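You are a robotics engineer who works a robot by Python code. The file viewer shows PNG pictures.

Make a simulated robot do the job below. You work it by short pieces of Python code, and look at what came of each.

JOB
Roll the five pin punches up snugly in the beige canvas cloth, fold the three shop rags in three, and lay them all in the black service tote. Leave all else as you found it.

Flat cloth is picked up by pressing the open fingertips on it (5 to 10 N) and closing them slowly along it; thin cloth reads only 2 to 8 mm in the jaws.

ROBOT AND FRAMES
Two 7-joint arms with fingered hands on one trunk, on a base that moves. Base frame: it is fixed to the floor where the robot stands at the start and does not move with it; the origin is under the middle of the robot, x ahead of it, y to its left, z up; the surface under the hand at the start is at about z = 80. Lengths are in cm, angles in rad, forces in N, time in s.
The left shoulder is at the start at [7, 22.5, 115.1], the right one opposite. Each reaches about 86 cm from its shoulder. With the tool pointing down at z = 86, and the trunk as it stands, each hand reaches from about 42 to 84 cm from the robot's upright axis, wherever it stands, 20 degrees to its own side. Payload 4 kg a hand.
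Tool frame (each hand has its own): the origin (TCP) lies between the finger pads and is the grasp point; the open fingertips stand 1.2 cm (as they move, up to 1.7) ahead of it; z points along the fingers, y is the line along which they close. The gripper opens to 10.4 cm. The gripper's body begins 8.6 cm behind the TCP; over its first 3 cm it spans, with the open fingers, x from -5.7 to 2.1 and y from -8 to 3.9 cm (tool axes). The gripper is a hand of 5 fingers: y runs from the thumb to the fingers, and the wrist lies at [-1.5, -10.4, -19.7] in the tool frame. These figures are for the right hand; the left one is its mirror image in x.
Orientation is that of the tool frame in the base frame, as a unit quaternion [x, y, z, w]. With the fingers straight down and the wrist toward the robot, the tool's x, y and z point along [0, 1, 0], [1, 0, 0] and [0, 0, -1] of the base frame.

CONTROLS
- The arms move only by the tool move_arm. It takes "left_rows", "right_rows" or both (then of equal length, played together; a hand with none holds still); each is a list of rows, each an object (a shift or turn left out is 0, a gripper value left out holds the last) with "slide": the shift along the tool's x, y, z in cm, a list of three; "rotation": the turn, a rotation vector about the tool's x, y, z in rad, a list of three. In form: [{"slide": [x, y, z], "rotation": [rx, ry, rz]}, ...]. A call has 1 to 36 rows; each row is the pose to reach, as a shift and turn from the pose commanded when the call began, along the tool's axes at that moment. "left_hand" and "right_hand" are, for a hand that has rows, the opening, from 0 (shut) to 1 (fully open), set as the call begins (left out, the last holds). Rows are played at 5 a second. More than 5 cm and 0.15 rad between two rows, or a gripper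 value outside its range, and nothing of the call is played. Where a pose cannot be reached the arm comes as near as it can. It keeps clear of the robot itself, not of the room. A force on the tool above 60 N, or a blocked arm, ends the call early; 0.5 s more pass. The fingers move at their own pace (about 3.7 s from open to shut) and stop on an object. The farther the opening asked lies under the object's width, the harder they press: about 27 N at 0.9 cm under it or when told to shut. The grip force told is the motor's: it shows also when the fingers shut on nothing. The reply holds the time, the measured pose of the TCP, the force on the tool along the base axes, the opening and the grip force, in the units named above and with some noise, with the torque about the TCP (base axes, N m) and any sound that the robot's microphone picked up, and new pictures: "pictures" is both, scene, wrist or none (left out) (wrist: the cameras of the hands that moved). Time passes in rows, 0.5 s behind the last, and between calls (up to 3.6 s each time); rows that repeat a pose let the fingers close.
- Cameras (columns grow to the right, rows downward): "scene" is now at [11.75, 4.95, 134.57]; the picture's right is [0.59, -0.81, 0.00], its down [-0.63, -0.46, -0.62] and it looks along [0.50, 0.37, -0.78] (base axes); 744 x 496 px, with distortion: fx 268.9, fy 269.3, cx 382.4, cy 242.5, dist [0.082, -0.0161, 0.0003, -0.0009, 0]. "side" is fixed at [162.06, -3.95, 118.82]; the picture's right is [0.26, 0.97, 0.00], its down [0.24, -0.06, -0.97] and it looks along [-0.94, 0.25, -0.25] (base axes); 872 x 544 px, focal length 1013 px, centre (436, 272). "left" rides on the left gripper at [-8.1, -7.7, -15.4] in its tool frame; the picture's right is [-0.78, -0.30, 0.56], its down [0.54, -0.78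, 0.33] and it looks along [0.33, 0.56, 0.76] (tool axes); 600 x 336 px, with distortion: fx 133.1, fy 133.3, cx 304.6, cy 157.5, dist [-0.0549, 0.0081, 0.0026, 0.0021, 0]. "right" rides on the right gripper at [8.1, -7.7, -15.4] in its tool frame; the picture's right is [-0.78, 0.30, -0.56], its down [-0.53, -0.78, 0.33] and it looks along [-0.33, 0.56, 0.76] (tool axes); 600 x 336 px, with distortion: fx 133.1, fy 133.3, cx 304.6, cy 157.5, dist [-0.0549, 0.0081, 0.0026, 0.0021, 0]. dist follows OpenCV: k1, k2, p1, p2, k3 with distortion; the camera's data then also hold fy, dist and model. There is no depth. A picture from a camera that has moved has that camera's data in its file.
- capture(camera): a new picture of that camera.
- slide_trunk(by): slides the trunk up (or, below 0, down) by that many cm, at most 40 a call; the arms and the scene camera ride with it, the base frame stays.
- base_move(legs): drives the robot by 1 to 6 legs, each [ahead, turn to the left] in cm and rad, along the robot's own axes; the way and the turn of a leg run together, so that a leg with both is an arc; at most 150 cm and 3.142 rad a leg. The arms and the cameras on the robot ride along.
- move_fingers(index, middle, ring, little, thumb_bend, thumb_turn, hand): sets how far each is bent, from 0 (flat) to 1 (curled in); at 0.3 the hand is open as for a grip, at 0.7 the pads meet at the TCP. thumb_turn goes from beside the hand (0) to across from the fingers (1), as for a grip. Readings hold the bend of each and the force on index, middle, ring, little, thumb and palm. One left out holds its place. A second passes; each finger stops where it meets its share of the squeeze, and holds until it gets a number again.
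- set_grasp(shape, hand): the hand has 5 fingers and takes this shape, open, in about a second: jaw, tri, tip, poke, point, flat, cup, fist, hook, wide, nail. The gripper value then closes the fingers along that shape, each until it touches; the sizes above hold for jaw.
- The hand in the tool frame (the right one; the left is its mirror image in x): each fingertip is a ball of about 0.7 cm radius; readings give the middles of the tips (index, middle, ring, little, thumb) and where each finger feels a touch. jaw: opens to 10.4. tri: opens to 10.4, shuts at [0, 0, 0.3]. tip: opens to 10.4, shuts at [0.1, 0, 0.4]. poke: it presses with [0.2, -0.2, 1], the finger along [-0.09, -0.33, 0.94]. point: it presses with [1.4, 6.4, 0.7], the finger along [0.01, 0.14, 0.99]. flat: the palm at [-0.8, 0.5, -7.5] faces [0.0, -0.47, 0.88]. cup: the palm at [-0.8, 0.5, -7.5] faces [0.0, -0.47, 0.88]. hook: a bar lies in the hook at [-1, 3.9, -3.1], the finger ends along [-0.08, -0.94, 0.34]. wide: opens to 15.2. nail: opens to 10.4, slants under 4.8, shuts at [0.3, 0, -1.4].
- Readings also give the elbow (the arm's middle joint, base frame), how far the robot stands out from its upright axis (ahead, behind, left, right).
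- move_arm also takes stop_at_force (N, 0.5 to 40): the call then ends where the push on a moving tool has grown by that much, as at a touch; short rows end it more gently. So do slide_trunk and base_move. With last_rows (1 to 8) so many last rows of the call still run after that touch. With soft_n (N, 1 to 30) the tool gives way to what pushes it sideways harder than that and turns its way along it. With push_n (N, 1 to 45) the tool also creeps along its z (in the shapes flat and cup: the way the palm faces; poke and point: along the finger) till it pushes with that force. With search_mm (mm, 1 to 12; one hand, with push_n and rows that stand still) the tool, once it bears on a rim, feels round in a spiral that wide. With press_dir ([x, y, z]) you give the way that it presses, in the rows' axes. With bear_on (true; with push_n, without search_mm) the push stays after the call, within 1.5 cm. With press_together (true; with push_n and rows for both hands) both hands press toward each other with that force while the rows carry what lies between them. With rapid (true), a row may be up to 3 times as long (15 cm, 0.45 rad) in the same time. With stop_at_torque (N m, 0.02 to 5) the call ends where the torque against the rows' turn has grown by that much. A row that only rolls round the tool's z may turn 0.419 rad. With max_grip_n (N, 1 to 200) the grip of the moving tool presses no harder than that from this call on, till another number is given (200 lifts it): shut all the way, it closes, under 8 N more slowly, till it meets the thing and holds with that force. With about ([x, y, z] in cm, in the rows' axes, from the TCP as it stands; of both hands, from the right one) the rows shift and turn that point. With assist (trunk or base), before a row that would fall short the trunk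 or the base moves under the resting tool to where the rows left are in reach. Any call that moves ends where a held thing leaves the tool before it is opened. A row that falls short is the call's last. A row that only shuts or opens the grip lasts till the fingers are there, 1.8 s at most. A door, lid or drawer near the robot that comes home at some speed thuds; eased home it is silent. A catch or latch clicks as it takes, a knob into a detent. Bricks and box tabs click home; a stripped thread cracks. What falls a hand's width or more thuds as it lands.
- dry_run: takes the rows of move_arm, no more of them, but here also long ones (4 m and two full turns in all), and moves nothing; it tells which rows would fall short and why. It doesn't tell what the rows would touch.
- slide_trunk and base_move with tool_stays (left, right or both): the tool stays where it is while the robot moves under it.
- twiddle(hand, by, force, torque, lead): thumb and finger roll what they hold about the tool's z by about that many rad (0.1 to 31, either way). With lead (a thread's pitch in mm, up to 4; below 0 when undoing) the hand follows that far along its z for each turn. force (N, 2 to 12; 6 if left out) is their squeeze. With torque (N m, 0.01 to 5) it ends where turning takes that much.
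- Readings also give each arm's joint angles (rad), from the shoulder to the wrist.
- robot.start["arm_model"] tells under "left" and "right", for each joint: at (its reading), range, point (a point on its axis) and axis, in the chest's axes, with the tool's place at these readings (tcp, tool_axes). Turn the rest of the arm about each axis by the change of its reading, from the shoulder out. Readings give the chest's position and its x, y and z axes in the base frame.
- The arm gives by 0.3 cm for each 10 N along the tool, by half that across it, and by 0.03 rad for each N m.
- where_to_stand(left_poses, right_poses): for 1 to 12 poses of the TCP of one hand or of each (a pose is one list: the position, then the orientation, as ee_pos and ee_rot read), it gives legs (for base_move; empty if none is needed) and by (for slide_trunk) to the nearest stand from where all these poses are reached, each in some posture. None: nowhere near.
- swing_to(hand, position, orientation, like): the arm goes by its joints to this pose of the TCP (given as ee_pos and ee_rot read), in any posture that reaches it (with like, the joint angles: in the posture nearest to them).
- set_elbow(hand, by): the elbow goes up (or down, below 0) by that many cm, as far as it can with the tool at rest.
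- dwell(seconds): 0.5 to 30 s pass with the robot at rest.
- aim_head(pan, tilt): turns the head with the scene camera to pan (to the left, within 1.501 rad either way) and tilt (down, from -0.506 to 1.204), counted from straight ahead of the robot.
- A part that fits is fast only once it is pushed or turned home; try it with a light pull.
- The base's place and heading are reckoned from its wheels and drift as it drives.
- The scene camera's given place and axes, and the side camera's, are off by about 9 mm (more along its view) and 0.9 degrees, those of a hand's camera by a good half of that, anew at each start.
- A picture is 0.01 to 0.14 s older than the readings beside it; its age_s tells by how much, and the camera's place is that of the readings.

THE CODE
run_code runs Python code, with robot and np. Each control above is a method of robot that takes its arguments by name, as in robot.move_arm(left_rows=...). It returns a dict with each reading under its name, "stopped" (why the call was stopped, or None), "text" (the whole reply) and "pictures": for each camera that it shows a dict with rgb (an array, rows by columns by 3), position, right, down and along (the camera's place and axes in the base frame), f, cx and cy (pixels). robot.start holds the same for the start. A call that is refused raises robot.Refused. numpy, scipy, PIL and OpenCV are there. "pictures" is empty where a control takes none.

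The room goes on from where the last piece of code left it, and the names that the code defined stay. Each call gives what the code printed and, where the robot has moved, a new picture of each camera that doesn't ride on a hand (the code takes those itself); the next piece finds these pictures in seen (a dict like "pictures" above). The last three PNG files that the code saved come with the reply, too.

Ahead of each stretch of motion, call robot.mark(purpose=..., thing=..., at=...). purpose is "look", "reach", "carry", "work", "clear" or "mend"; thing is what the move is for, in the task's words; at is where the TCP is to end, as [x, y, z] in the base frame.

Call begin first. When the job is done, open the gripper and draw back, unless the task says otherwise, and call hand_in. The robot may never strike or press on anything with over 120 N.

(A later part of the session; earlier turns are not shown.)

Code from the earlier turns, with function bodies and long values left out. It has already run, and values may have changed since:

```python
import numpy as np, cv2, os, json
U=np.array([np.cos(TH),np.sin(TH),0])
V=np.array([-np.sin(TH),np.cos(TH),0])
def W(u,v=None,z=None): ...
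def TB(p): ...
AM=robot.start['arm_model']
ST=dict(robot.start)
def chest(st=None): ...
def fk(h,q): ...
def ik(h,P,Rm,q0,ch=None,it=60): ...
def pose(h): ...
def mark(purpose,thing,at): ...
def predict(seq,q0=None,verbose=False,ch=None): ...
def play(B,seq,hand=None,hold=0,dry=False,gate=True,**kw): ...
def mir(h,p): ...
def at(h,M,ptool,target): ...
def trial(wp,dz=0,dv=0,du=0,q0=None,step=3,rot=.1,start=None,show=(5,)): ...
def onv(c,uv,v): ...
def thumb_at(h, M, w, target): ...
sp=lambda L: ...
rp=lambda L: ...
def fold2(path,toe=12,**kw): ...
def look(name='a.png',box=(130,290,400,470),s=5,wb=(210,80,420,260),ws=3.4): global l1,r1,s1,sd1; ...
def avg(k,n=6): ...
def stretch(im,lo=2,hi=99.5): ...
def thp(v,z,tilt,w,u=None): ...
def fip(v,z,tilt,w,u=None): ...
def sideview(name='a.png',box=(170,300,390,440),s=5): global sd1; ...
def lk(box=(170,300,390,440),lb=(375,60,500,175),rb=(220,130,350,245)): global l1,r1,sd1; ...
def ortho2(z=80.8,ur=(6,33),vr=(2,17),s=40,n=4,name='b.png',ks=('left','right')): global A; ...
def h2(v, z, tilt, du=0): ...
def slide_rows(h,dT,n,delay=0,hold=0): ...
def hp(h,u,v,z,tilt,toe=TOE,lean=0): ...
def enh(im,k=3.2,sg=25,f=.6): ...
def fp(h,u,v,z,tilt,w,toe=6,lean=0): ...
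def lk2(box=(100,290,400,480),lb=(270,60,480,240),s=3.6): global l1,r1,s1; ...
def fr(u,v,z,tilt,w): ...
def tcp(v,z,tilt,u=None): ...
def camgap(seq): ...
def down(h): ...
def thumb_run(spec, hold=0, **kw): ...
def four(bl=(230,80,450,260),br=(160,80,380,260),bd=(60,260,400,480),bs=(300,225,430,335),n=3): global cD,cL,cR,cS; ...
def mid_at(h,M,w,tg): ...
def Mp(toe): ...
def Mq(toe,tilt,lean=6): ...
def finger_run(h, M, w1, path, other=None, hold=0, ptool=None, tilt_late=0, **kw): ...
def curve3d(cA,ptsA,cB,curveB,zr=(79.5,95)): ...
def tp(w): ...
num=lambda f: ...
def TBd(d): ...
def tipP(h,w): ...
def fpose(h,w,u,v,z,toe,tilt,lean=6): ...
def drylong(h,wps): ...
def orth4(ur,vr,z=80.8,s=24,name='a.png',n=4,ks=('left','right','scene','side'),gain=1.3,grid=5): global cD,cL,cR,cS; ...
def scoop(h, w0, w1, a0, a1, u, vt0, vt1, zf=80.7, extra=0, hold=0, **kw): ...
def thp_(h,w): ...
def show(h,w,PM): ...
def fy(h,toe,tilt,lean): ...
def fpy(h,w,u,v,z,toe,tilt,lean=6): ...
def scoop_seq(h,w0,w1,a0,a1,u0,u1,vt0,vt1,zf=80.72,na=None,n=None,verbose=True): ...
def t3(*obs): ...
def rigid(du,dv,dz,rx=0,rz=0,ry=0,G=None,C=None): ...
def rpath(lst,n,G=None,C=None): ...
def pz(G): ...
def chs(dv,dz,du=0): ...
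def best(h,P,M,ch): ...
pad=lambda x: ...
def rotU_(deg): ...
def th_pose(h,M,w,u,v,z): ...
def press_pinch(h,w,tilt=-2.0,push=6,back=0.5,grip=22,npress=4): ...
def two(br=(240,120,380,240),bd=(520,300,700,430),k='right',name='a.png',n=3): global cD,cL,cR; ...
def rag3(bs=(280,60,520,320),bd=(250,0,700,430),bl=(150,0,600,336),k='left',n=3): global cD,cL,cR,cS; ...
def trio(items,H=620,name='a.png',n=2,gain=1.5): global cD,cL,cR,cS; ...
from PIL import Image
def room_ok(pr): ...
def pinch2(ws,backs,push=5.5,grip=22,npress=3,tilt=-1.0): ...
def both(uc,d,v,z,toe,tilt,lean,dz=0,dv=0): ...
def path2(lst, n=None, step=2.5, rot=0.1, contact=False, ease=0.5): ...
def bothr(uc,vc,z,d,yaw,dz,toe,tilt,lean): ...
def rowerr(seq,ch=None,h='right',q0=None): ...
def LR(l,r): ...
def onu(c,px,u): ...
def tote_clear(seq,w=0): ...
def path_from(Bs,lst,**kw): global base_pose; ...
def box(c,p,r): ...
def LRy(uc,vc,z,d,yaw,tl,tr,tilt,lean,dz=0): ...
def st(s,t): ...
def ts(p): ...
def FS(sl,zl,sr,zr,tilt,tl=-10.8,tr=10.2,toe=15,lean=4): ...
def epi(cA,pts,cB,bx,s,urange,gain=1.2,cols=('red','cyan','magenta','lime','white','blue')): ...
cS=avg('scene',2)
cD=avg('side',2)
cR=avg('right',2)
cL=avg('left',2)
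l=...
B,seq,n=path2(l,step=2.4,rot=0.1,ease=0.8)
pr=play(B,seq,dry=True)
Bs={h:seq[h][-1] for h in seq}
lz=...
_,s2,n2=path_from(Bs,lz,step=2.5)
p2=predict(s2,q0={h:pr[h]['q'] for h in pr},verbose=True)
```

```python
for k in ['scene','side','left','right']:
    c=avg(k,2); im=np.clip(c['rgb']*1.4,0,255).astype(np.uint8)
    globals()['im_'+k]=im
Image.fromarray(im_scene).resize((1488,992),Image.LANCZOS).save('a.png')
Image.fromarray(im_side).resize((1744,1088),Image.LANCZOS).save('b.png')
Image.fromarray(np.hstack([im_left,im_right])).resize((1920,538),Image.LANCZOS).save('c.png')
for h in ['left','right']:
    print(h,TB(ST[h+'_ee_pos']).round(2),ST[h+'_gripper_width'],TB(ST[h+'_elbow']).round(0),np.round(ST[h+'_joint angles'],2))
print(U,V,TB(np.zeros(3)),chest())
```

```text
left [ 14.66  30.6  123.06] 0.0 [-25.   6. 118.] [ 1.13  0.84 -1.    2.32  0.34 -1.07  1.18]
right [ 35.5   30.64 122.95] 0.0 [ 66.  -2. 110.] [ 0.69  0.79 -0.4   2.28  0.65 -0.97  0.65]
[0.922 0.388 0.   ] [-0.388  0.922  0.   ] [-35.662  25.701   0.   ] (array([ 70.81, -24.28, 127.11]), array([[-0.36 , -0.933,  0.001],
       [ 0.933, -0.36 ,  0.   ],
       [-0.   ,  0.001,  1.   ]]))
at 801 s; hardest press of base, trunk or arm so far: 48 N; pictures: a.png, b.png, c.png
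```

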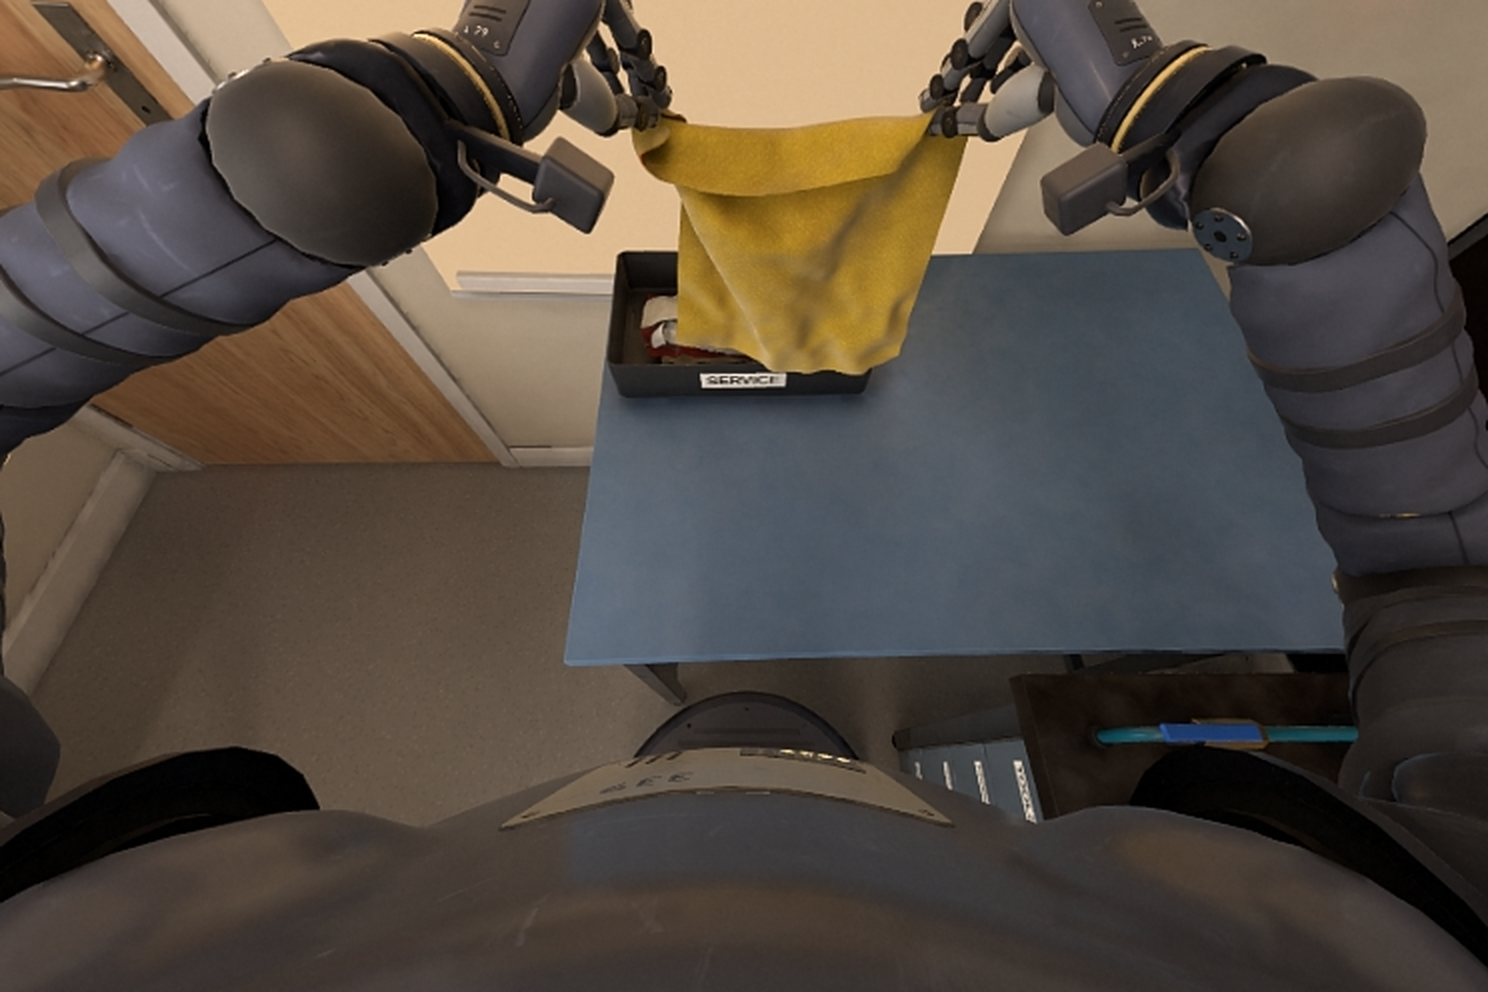

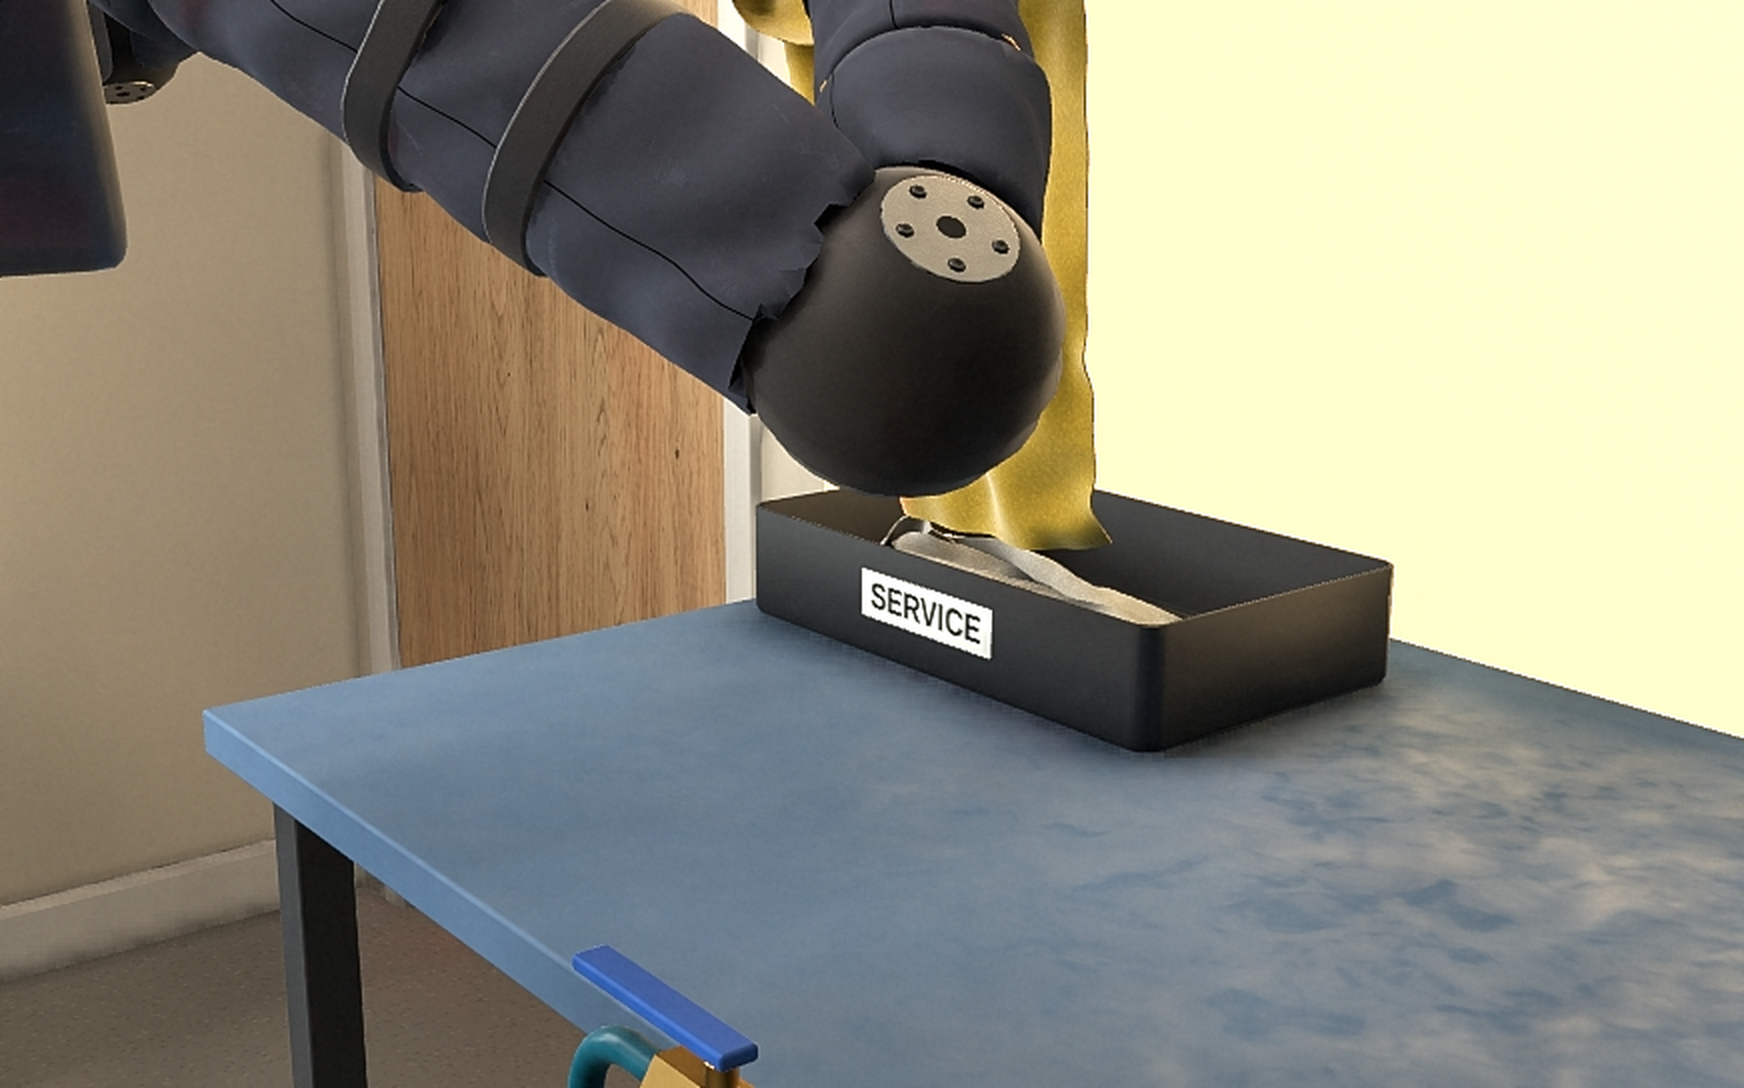

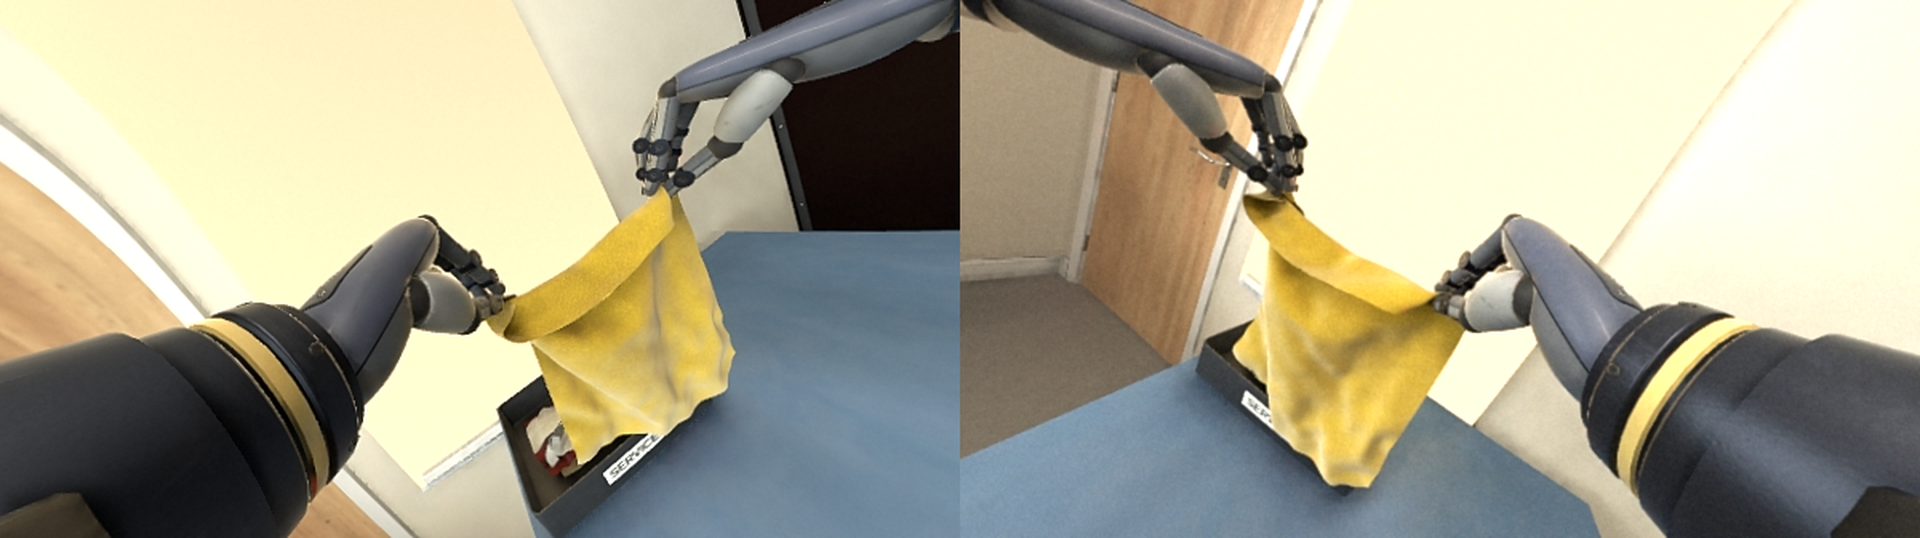

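```python
carry=[both(21.5,21.3,41,122.5,20,-42,8,dz=0.6),both(19.2,21.5,51,120.5,22,-36,6,dz=1.2),both(19.1,21.5,53.3,119.3,22,-34,6,dz=1.2)]
def chain(tl):
    return carry+[both(19.1,21.5,54,111,22,tl[0],6,dz=1.2),both(19.1,21.5,45.5,105.5,22,tl[1],6,dz=1.0),both(19.1,21.5,55,90.5,22,tl[2],4,dz=.5),both(19.1,21.5,51,87,24,tl[3],2,dz=0)]
for tl in [(-32,-30,-25,-20),(-30,-22,-14,-10),(-28,-18,-8,-4)]:
    B,seq,n=path2(chain(tl),step=3)
    pr=predict(seq,verbose=True); print(tl,room_ok(pr),'camgap',camgap(seq).min().round(1),tote_clear(seq))
    for h in pr: print(h,'q6',pr[h]['Q'][::3,5].round(2),'q3',pr[h]['Q'][::3,2].round(2))
# lowered elbow
def elbow_down(h,by):
    q=np.array(ST[h+'_joint angles'],float); p,M=pose(h); cp,cR_=chest()
    z0=None
    for i in range(400):
        t,Rr,pts,axs=fk(h,q); e=(pts@cR_.T+cp)[3]
        if z0 is None: z0=e[2]
        if e[2]<z0+by: break
        J=np.vstack([np.cross(axs,t-pts).T/30,axs.T]); nn=np.linalg.svd(J)[2][-1]
        e2=(fk(h,q+0.01*nn)[2]@cR_.T+cp)[3]
        if e2[2]>e[2]: nn=-nn
        q=ik(h,p,M,q+0.02*nn)[0]
    return q,TB(e)
for by in (-8,-13):
    qL,e=elbow_down('left',by); print(by,qL.round(2),e.round(0))
    B,seq,n=path2(chain((-32,-28,-20,-14)),step=3)
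    pr=predict(seq,q0={'left':qL},verbose=True); print(room_ok(pr)); print('q6',pr['left']['Q'][::3,5].round(2),'q3',pr['left']['Q'][::3,2].round(2))
print(np.array(AM['left']['range']).round(2))
```

```text
pred left n 27 err 0.0 margin 0.24 q [ 1.12  0.45 -1.54  0.93  0.93 -0.22  0.49] elbow end [-14.  11. 114.] min [-25.   6. 114.] max [-10.  14. 123.]
 pred right n 27 err 0.0 margin 0.28 q [ 0.92  0.23 -0.97  0.82  0.9  -0.41 -0.03] elbow end [ 50.   8. 108.] min [ 47.  -1. 108.] max [ 66.  12. 117.]
(-32, -30, -25, -20) None camgap 17.9 {'left': (np.float64(1.9), 26, np.int64(3), array([ 4.7, 53.3, 88.3])), 'right': (np.float64(3.1), 24, np.int64(2), array([32. , 55.6, 89.1]))}
left q6 [-1.03 -0.88 -0.72 -0.57 -0.45 -0.55 -0.43 -0.17 -0.06] q3 [-0.99 -1.01 -1.08 -1.21 -1.27 -1.18 -1.24 -1.53 -1.81]
right q6 [-0.97 -0.96 -0.92 -0.84 -0.71 -0.78 -0.64 -0.41 -0.36] q3 [-0.43 -0.52 -0.62 -0.71 -0.75 -0.74 -0.79 -0.91 -0.95]
 pred left n 27 err 0.0 margin 0.24 q [ 1.15  0.38 -1.48  0.82  1.26 -0.44  0.13] elbow end [-11.  13. 115.] min [-25.   6. 115.] max [ -8.  14. 123.]
 pred right n 27 err 0.0 margin 0.28 q [ 1.    0.14 -0.92  0.67  0.93 -0.61 -0.12] elbow end [ 47.  10. 110.] min [ 43.  -1. 110.] max [ 66.  13. 117.]
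(-30, -22, -14, -10) None camgap 16.1 {'left': (np.float64(1.9), 26, np.int64(3), array([ 4.8, 53.5, 88.2])), 'right': (np.float64(2.9), 23, np.int64(2), array([32. , 56.6, 90.2]))}
left q6 [-1.03 -0.88 -0.72 -0.57 -0.48 -0.63 -0.56 -0.43 -0.44] q3 [-0.99 -1.01 -1.08 -1.21 -1.28 -1.28 -1.35 -1.4  -1.39]
right q6 [-0.97 -0.96 -0.92 -0.84 -0.74 -0.9  -0.81 -0.62 -0.56] q3 [-0.43 -0.52 -0.62 -0.71 -0.76 -0.78 -0.83 -0.86 -0.85]
 pred left n 27 err 0.0 margin 0.24 q [ 1.17  0.31 -1.43  0.7   1.34 -0.58  0.01] elbow end [ -9.  13. 115.] min [-25.   6. 115.] max [ -5.  15. 123.]
 pred right n 27 err 0.6 margin 0.09 q [ 1.07  0.06 -0.88  0.51  0.94 -0.71 -0.2 ] elbow end [ 44.  12. 112.] min [ 40.  -1. 110.] max [ 66.  14. 118.]
(-28, -18, -8, -4) None camgap 14.8 {'left': (np.float64(2.0), 26, np.int64(3), array([ 4.9, 53.6, 88.1])), 'right': (np.float64(2.9), 23, np.int64(2), array([32. , 56.6, 90.1]))}
left q6 [-1.03 -0.88 -0.72 -0.57 -0.51 -0.68 -0.63 -0.56 -0.58] q3 [-0.99 -1.01 -1.08 -1.21 -1.29 -1.32 -1.38 -1.36 -1.33]
right q6 [-0.97 -0.96 -0.92 -0.84 -0.77 -0.96 -0.9  -0.7  -0.62] q3 [-0.43 -0.52 -0.62 -0.71 -0.76 -0.79 -0.85 -0.85 -0.78]
-8 [ 0.84  0.63 -0.64  2.32  0.36 -1.18  0.85] [-20.   6. 110.]
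 pred left n 27 err 0.0 margin 0.24 q [ 0.95  0.36 -1.03  0.88  0.97 -0.52  0.01] elbow end [-11.  10. 110.] min [-21.   6. 110.] max [ -9.  12. 117.]
 pred right n 27 err 0.0 margin 0.28 q [ 0.96  0.19 -0.95  0.75  0.92 -0.54 -0.08] elbow end [ 48.  10. 109.] min [ 46.  -1. 108.] max [ 66.  12. 117.]
None
q6 [-1.14 -1.01 -0.88 -0.78 -0.65 -0.73 -0.64 -0.47 -0.46] q3 [-0.63 -0.63 -0.68 -0.77 -0.81 -0.79 -0.86 -0.96 -0.99]
-13 [ 0.7   0.43 -0.45  2.32  0.36 -1.26  0.61] [-14.   5. 105.]
 pred left n 27 err 0.0 margin 0.24 q [ 0.85  0.27 -0.72  0.88  0.82 -0.62 -0.14] elbow end [ -9.   9. 107.] min [-16.   5. 105.] max [ -7.  12. 113.]
 pred right n 27 err 0.0 margin 0.28 q [ 0.96  0.19 -0.95  0.75  0.92 -0.54 -0.08] elbow end [ 48.  10. 109.] min [ 46.  -1. 108.] max [ 66.  12. 117.]
None
q6 [-1.23 -1.12 -1.01 -0.91 -0.77 -0.86 -0.76 -0.58 -0.56] q3 [-0.44 -0.42 -0.44 -0.51 -0.54 -0.53 -0.58 -0.66 -0.69]
[[-1.15  2.97]
 [-0.4   2.57]
 [-2.57  2.57]
 [ 0.03  2.51]
 [-2.86  2.86]
 [-2.01  2.01]
 [-3.    3.  ]]
at 801 s; hardest press of base, trunk or arm so far: 48 N; pictures: none, as the robot has not moved
```

```python
carry=[both(21.5,21.3,41,122.5,20,-41,8,dz=0.6),both(19.2,21.5,51,120.5,22,-34,6,dz=1.2),both(19.1,21.5,53.3,118.3,22,-31,6,dz=1.2)]
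B,seq,n=path2(carry,step=2.0)
mark('carry','yellow shop rag',W(19.1,53.3,118.3))
r=play(B,seq)
robot.dwell(seconds=1.0) if False else None
trio([('side',(430,20,760,360)),('scene',(270,20,480,215))],H=760,name='a.png')
trio([('left',(200,40,500,320)),('right',(110,40,410,320))],H=760,name='b.png')
```

```text
left T [  8.24  53.29 117.71] w 0.0 gf 17.9 F [0.9, -1.2, 3.3] ff [0.0, 0.1, 0.0, 0.0, 0.0, 0.0] el [-19.  12. 123.] q [ 1.4   0.63 -1.23  1.3   1.06 -0.6   0.42]
right T [ 29.8   53.23 118.77] w 0.0 gf 18.0 F [-0.7, 0.4, 0.2] ff [0.0, 0.1, 0.0, 0.1, 0.0, 0.0] el [ 53.  12. 117.] q [ 1.2   0.32 -0.72  1.21  0.84 -0.87  0.17]
  | left joints allow a turn about the tool's z of: [0.175, -2.094] / right joints allow a turn about the tool's z of: [1.92, -1.047] / hardest press of base, trunk or arm so far: 48 N / stops so far: 1
(760, 1555, 3)
(760, 1628, 3)
at 806 s; hardest press of base, trunk or arm so far: 48 N; pictures: scene, side, a.png, b.png
```

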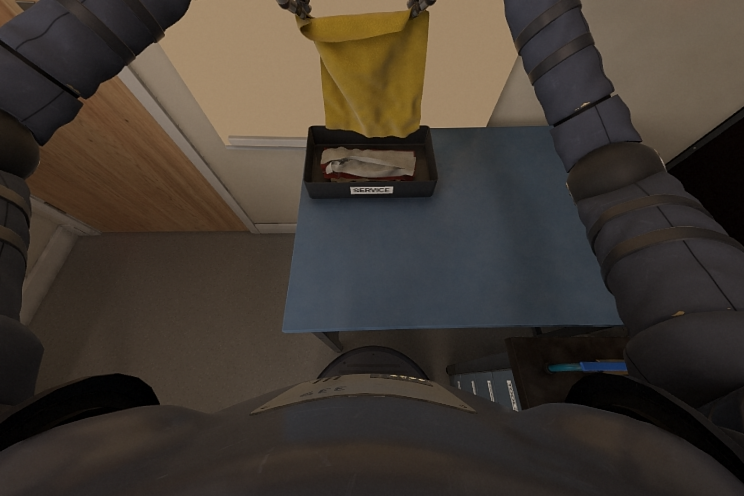

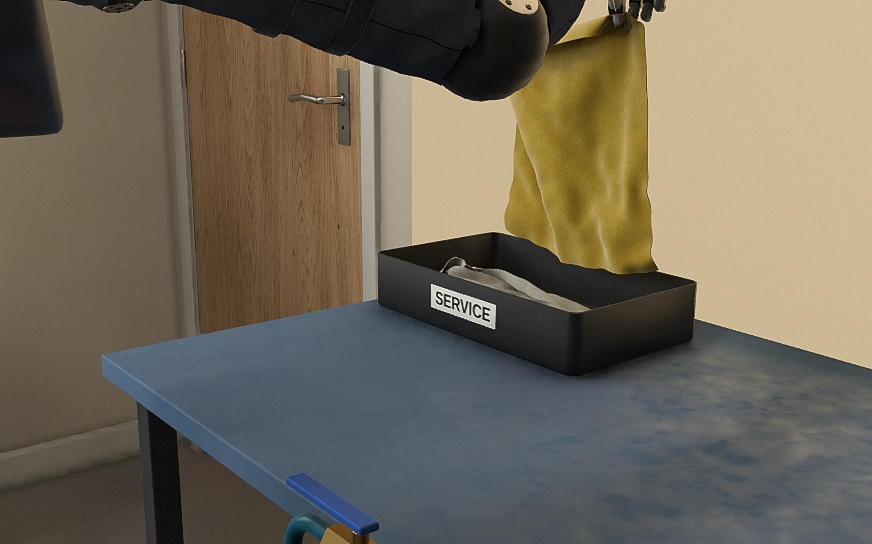

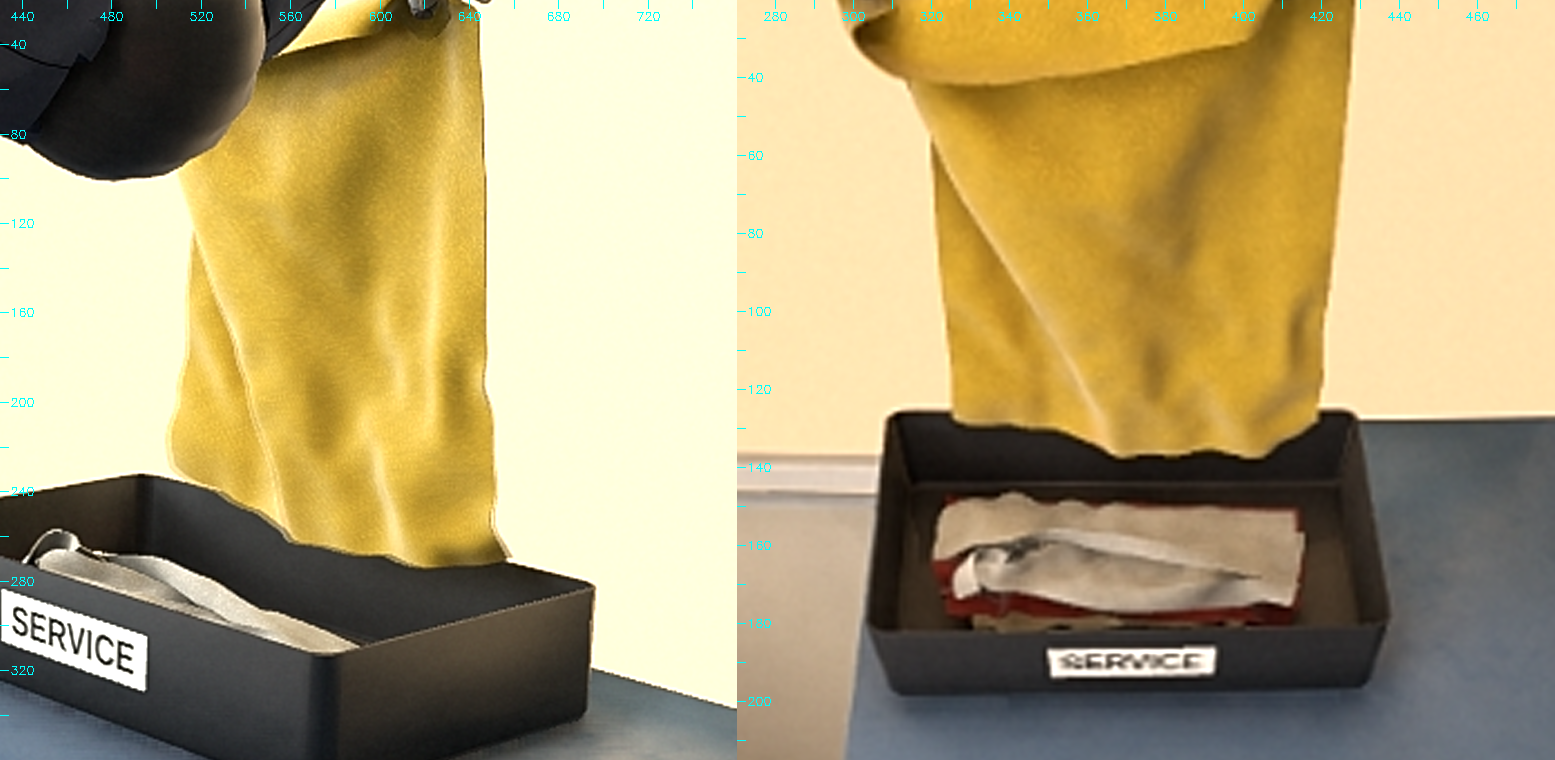

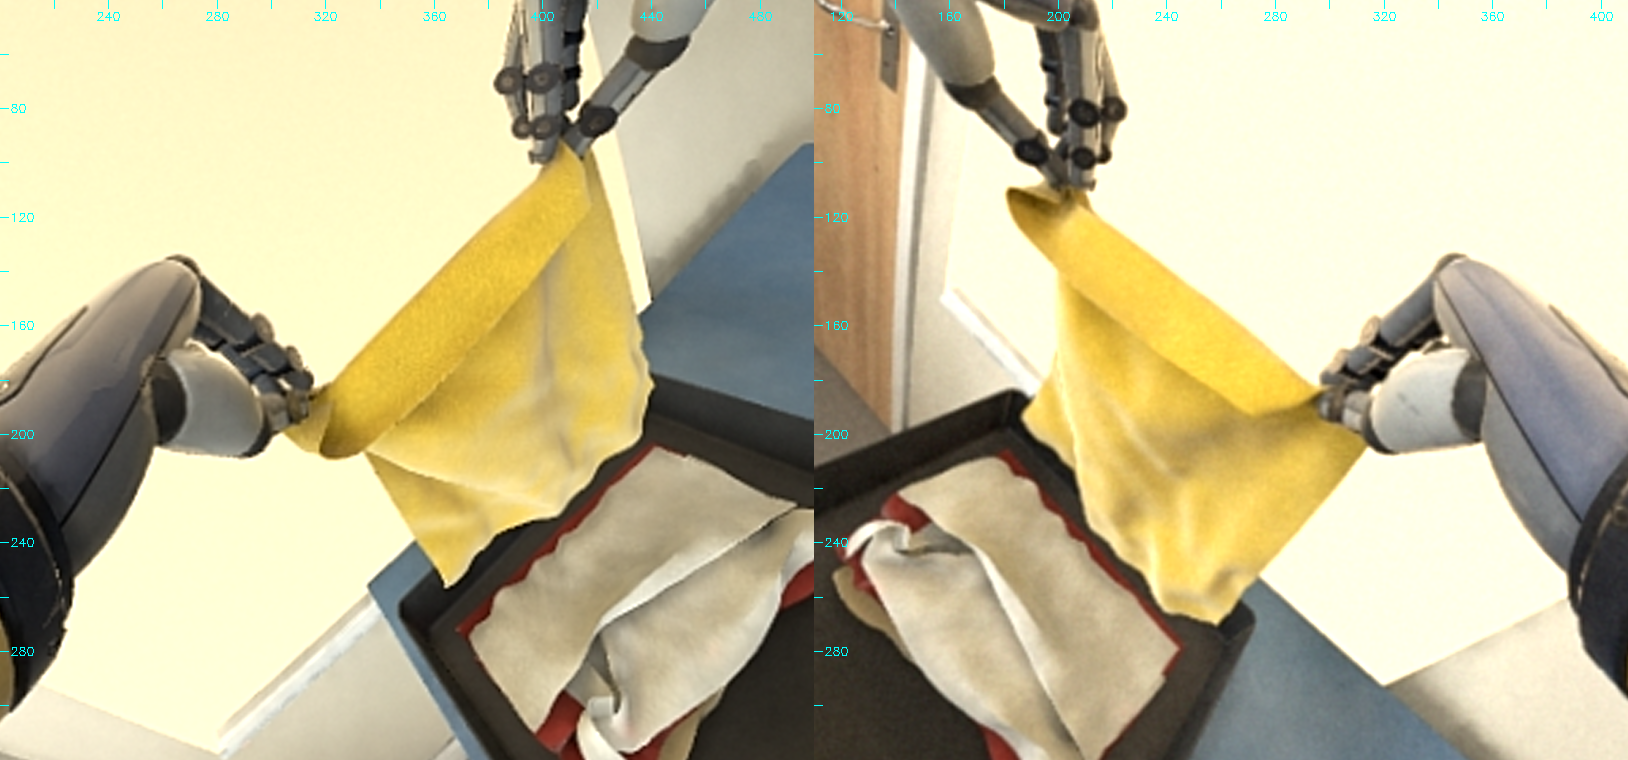

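```python
print('left',t3((cD,(507,229)),(cS,(326,128)),(cL,(364,256))),t3((cS,(326,128)),(cL,(364,256)),(cR,(187,193))))
print('right',t3((cD,(658,269)),(cS,(419,129)),(cR,(258,269))),t3((cD,(658,269)),(cS,(419,129)),(cL,(437,198))))
print('mid',t3((cD,(560,261)),(cS,(368,137)),(cL,(405,230))))
print('3/4',t3((cD,(622,274)),(cS,(403,138)),(cR,(238,265))))
print('flap L',t3((cS,(300,29)),(cR,(181,110)),(cL,(318,207))))
print('flap R',t3((cS,(402,30)),(cR,(272,193)),(cL,(416,120))))
```

```text
left [ 7.7 55.9 89. ] [ 7.6 55.6 89.6]
right [35.4 55.4 89. ] [34.4 55.4 88.1]
mid [20.  54.5 87.1]
3/4 [30.8 53.8 87.5]
flap L [  7.6  50.7 115.6]
flap R [ 27.5  51.1 115.5]
at 806 s; hardest press of base, trunk or arm so far: 48 N; pictures: none, as the robot has not moved
```

```python
L=[both(18.8,21.5,54.8,113.5,22,-30,6,dz=1.2),both(18.8,21.5,54.6,110.8,22,-29,6,dz=1.2),both(18.8,21.5,52,109,22,-27,6,dz=0.9),both(18.8,21.5,48.5,107.1,22,-24,6,dz=0.6),both(18.8,21.5,45.3,105.2,22,-22,6,dz=0.3)]
B,seq,n=path2(L,step=1.2); print(n)
mark('work','yellow shop rag',W(18.8,45.3,105.2))
r=play(B,seq)
trio([('side',(430,100,760,360)),('scene',(280,50,470,215))],H=700,name='a.png')
trio([('left',(220,60,500,320)),('right',(130,60,410,320))],H=760,name='b.png')
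```

```text
19
left T [  8.04  45.32 105.05] w 0.0 gf 17.8 F [1.1, 1.4, 2.2] ff [0.1, 0.0, 0.0, 0.0, 0.1, 0.0] el [-23.   8. 118.] q [ 1.18  0.75 -1.24  1.58  0.83 -0.66  0.65]
right T [ 29.63  45.33 105.33] w 0.0 gf 18.2 F [-1.5, 2.3, -0.8] ff [0.1, 0.1, 0.0, 0.1, 0.0, 0.0] el [ 56.   7. 110.] q [ 0.92  0.44 -0.77  1.5   0.7  -0.92  0.33]
  | left joints allow a turn about the tool's z of: [0.175, -2.967] / right joints allow a turn about the tool's z of: [2.618, -1.571] / hardest press of base, trunk or arm so far: 48 N / stops so far: 1
(700, 1694, 3)
(760, 1636, 3)
at 811 s; hardest press of base, trunk or arm so far: 48 N; pictures: scene, side, a.png, b.png
```

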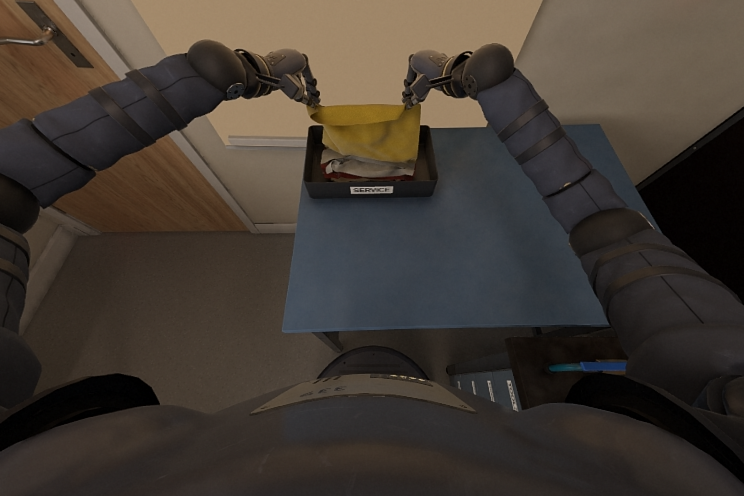

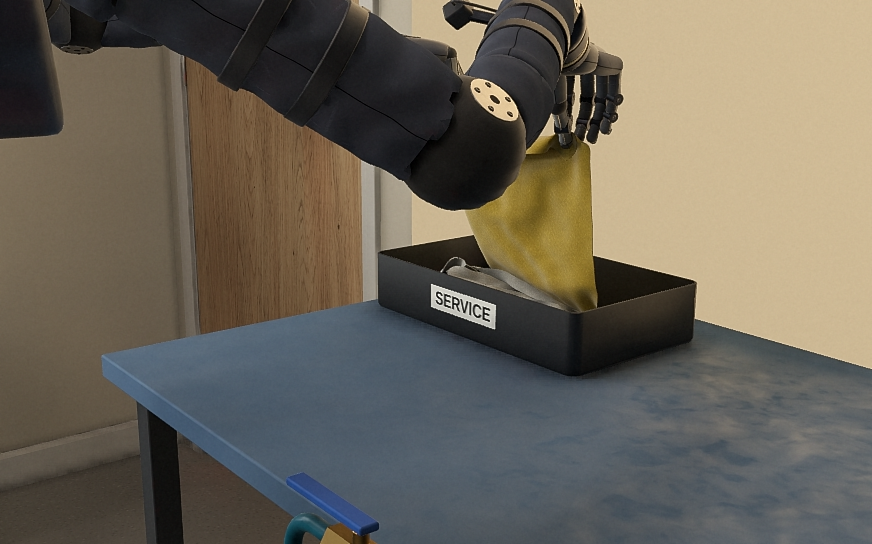

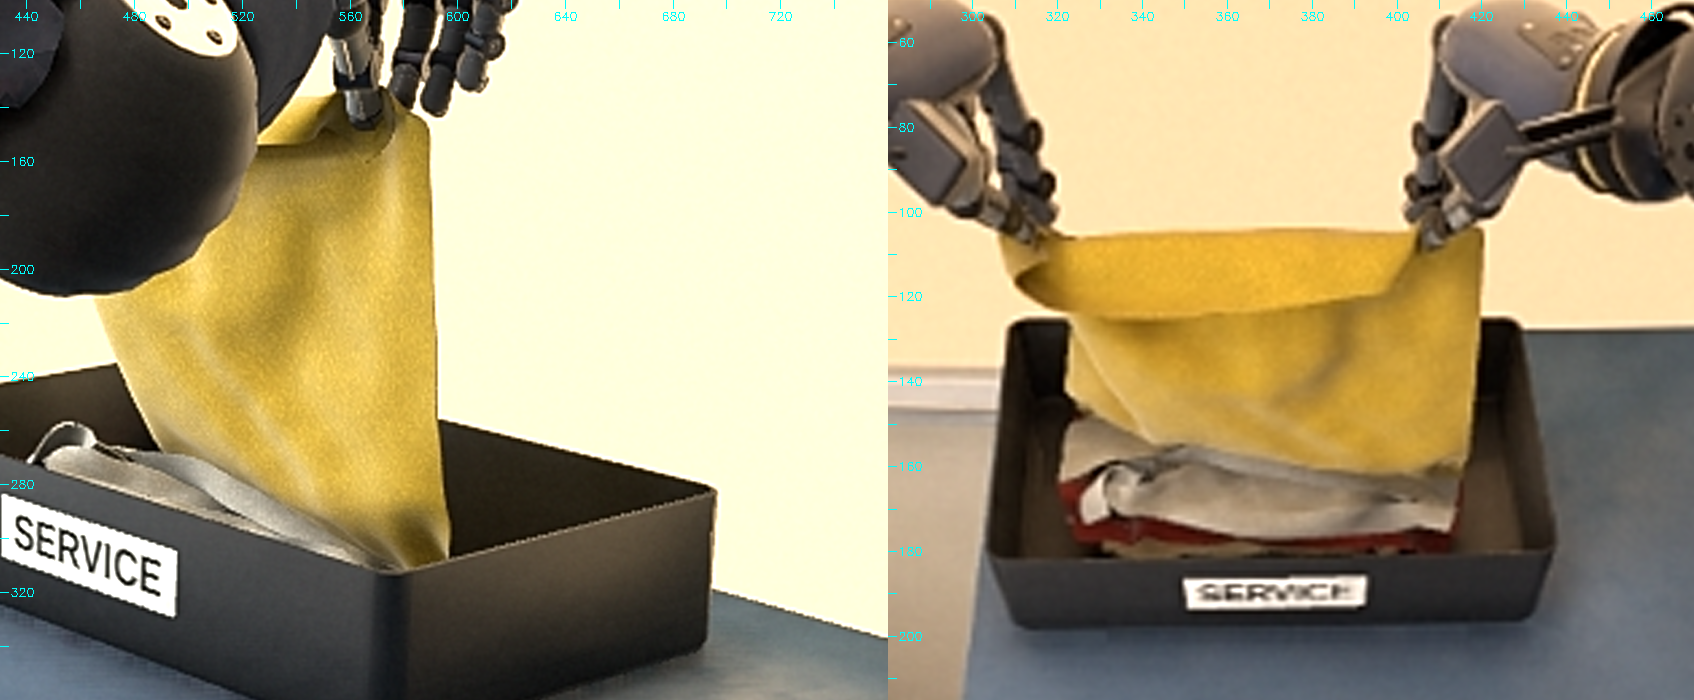

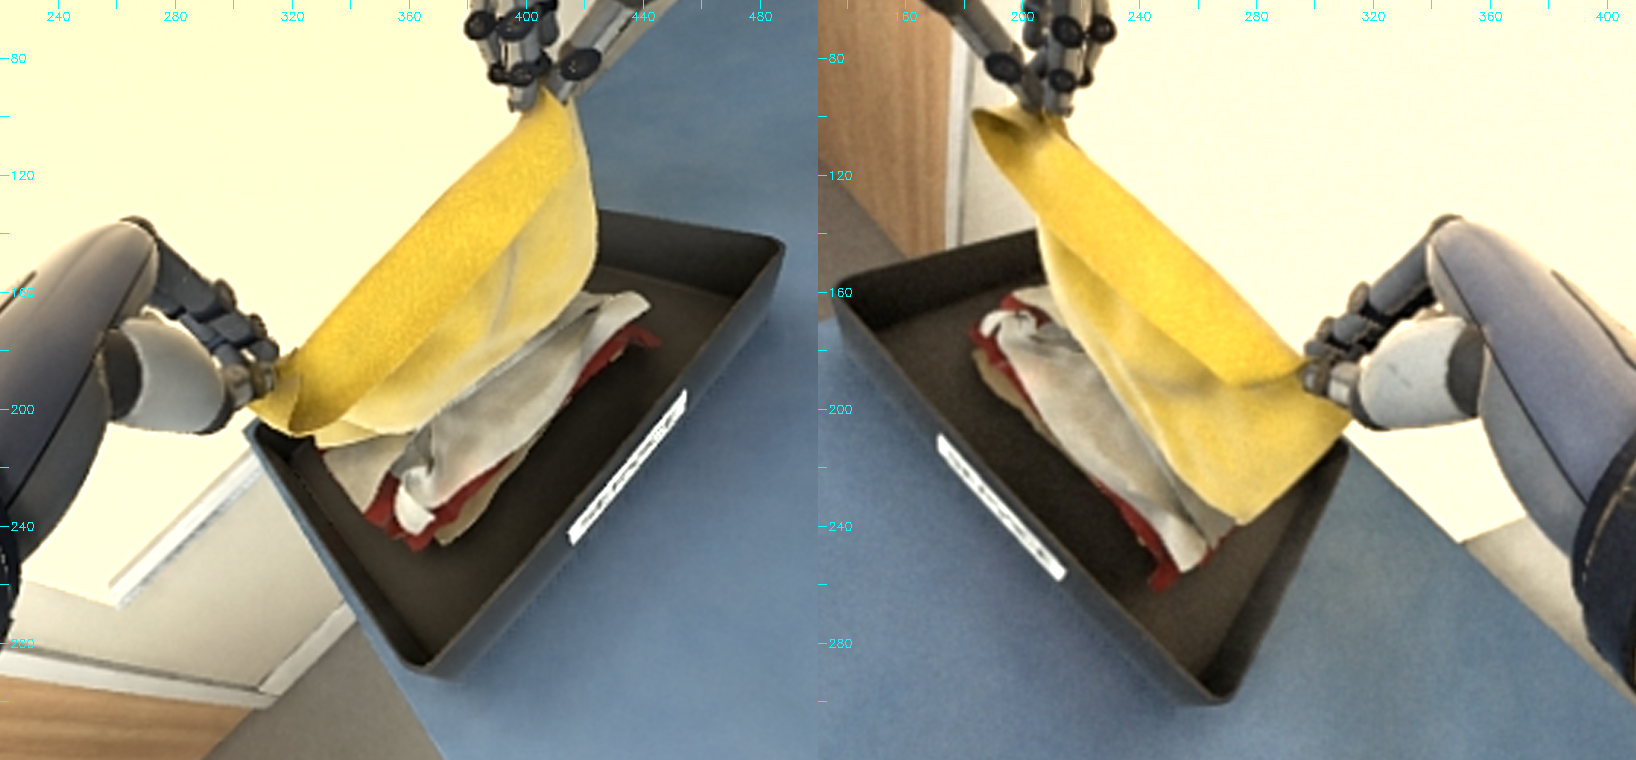

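```python
print('L touch',t3((cS,(323,143)),(cL,(328,212))), t3((cS,(323,143)),(cR,(212,158))))
print('R touch',t3((cS,(416,157)),(cR,(275,238))), t3((cS,(416,157)),(cD,(597,305))))
print('mid',t3((cS,(345,154)),(cD,(492,270))))
trio([('scene',(305,95,385,185)),('left',(295,170,395,255)),('right',(175,85,265,195))],H=680,name='a.png',n=5)
trio([('side',(440,190,620,330))],H=900,name='b.png',n=4)
```

```text
L touch [ 6.4 53.6 85.6] [ 8.  49.7 87.6]
R touch [33.9 45.6 88.1] [34.1 47.  85.9]
mid [13.1 48.9 85.5]
(680, 1960, 3)
(900, 1157, 3)
at 811 s; hardest press of base, trunk or arm so far: 48 N; pictures: a.png, b.png
```

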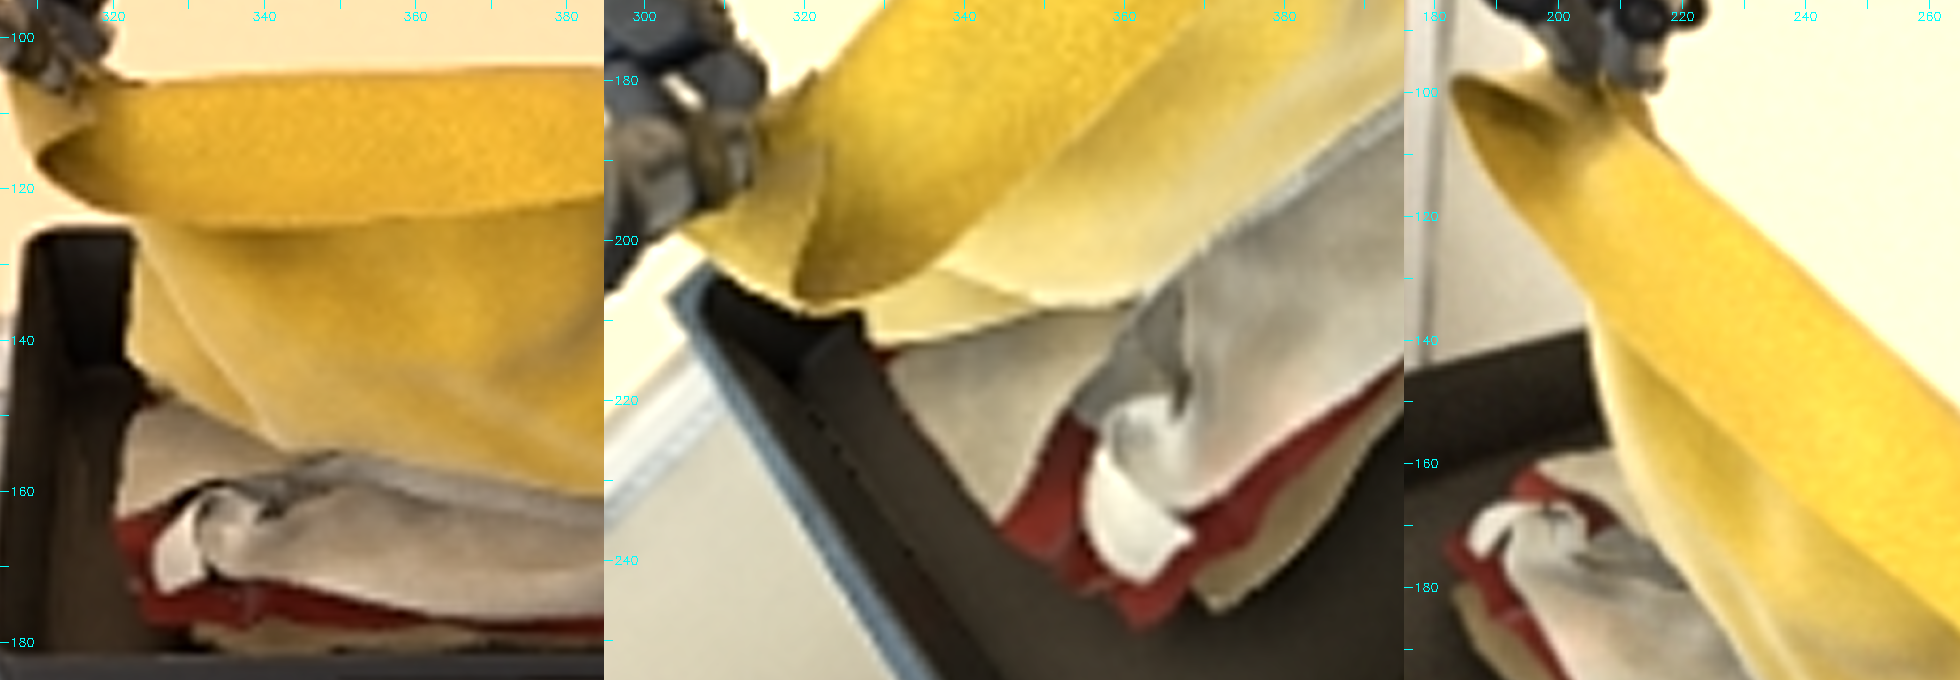

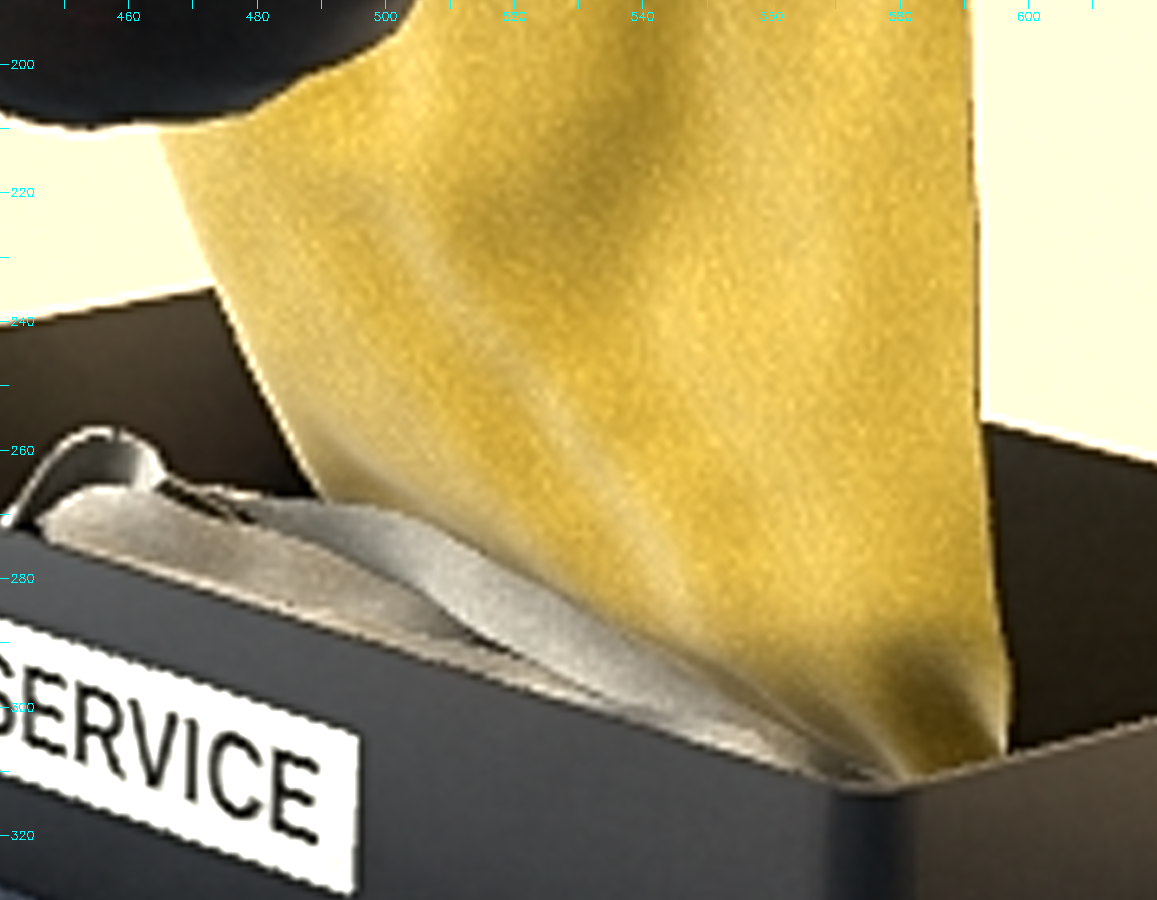

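```python
B,seq,n=path2([LR((7.8,41.8,101.6,22,-22,6),(29.6,44.6,105.0,22,-22,6))],step=1.0); print(n)
mark('work','yellow shop rag',W(7.8,41.8,101.6))
r=play(B,seq)
trio([('side',(430,100,760,360)),('scene',(280,50,470,215))],H=700,name='a.png')
trio([('left',(220,60,500,320)),('right',(130,60,410,320))],H=760,name='b.png')
```

```text
6
left T [  7.85  41.76 101.61] w 0.0 gf 17.5 F [-0.1, -0.2, 2.4] ff [0.0, 0.1, 0.0, 0.0, 0.1, 0.0] el [-24.   6. 116.] q [ 1.08  0.81 -1.24  1.7   0.69 -0.65  0.77]
right T [ 29.61  44.6  105.01] w 0.0 gf 18.3 F [-0.4, 1.5, 1.8] ff [0.0, 0.1, 0.0, 0.1, 0.0, 0.0] el [ 57.   6. 109.] q [ 0.9   0.44 -0.76  1.54  0.69 -0.92  0.35]
  | left joints allow a turn about the tool's z of: [0.349, -2.793] / right joints allow a turn about the tool's z of: [2.618, -1.745] / hardest press of base, trunk or arm so far: 48 N / stops so far: 1
(700, 1694, 3)
(760, 1636, 3)
at 813 s; hardest press of base, trunk or arm so far: 48 N; pictures: scene, side, a.png, b.png
```

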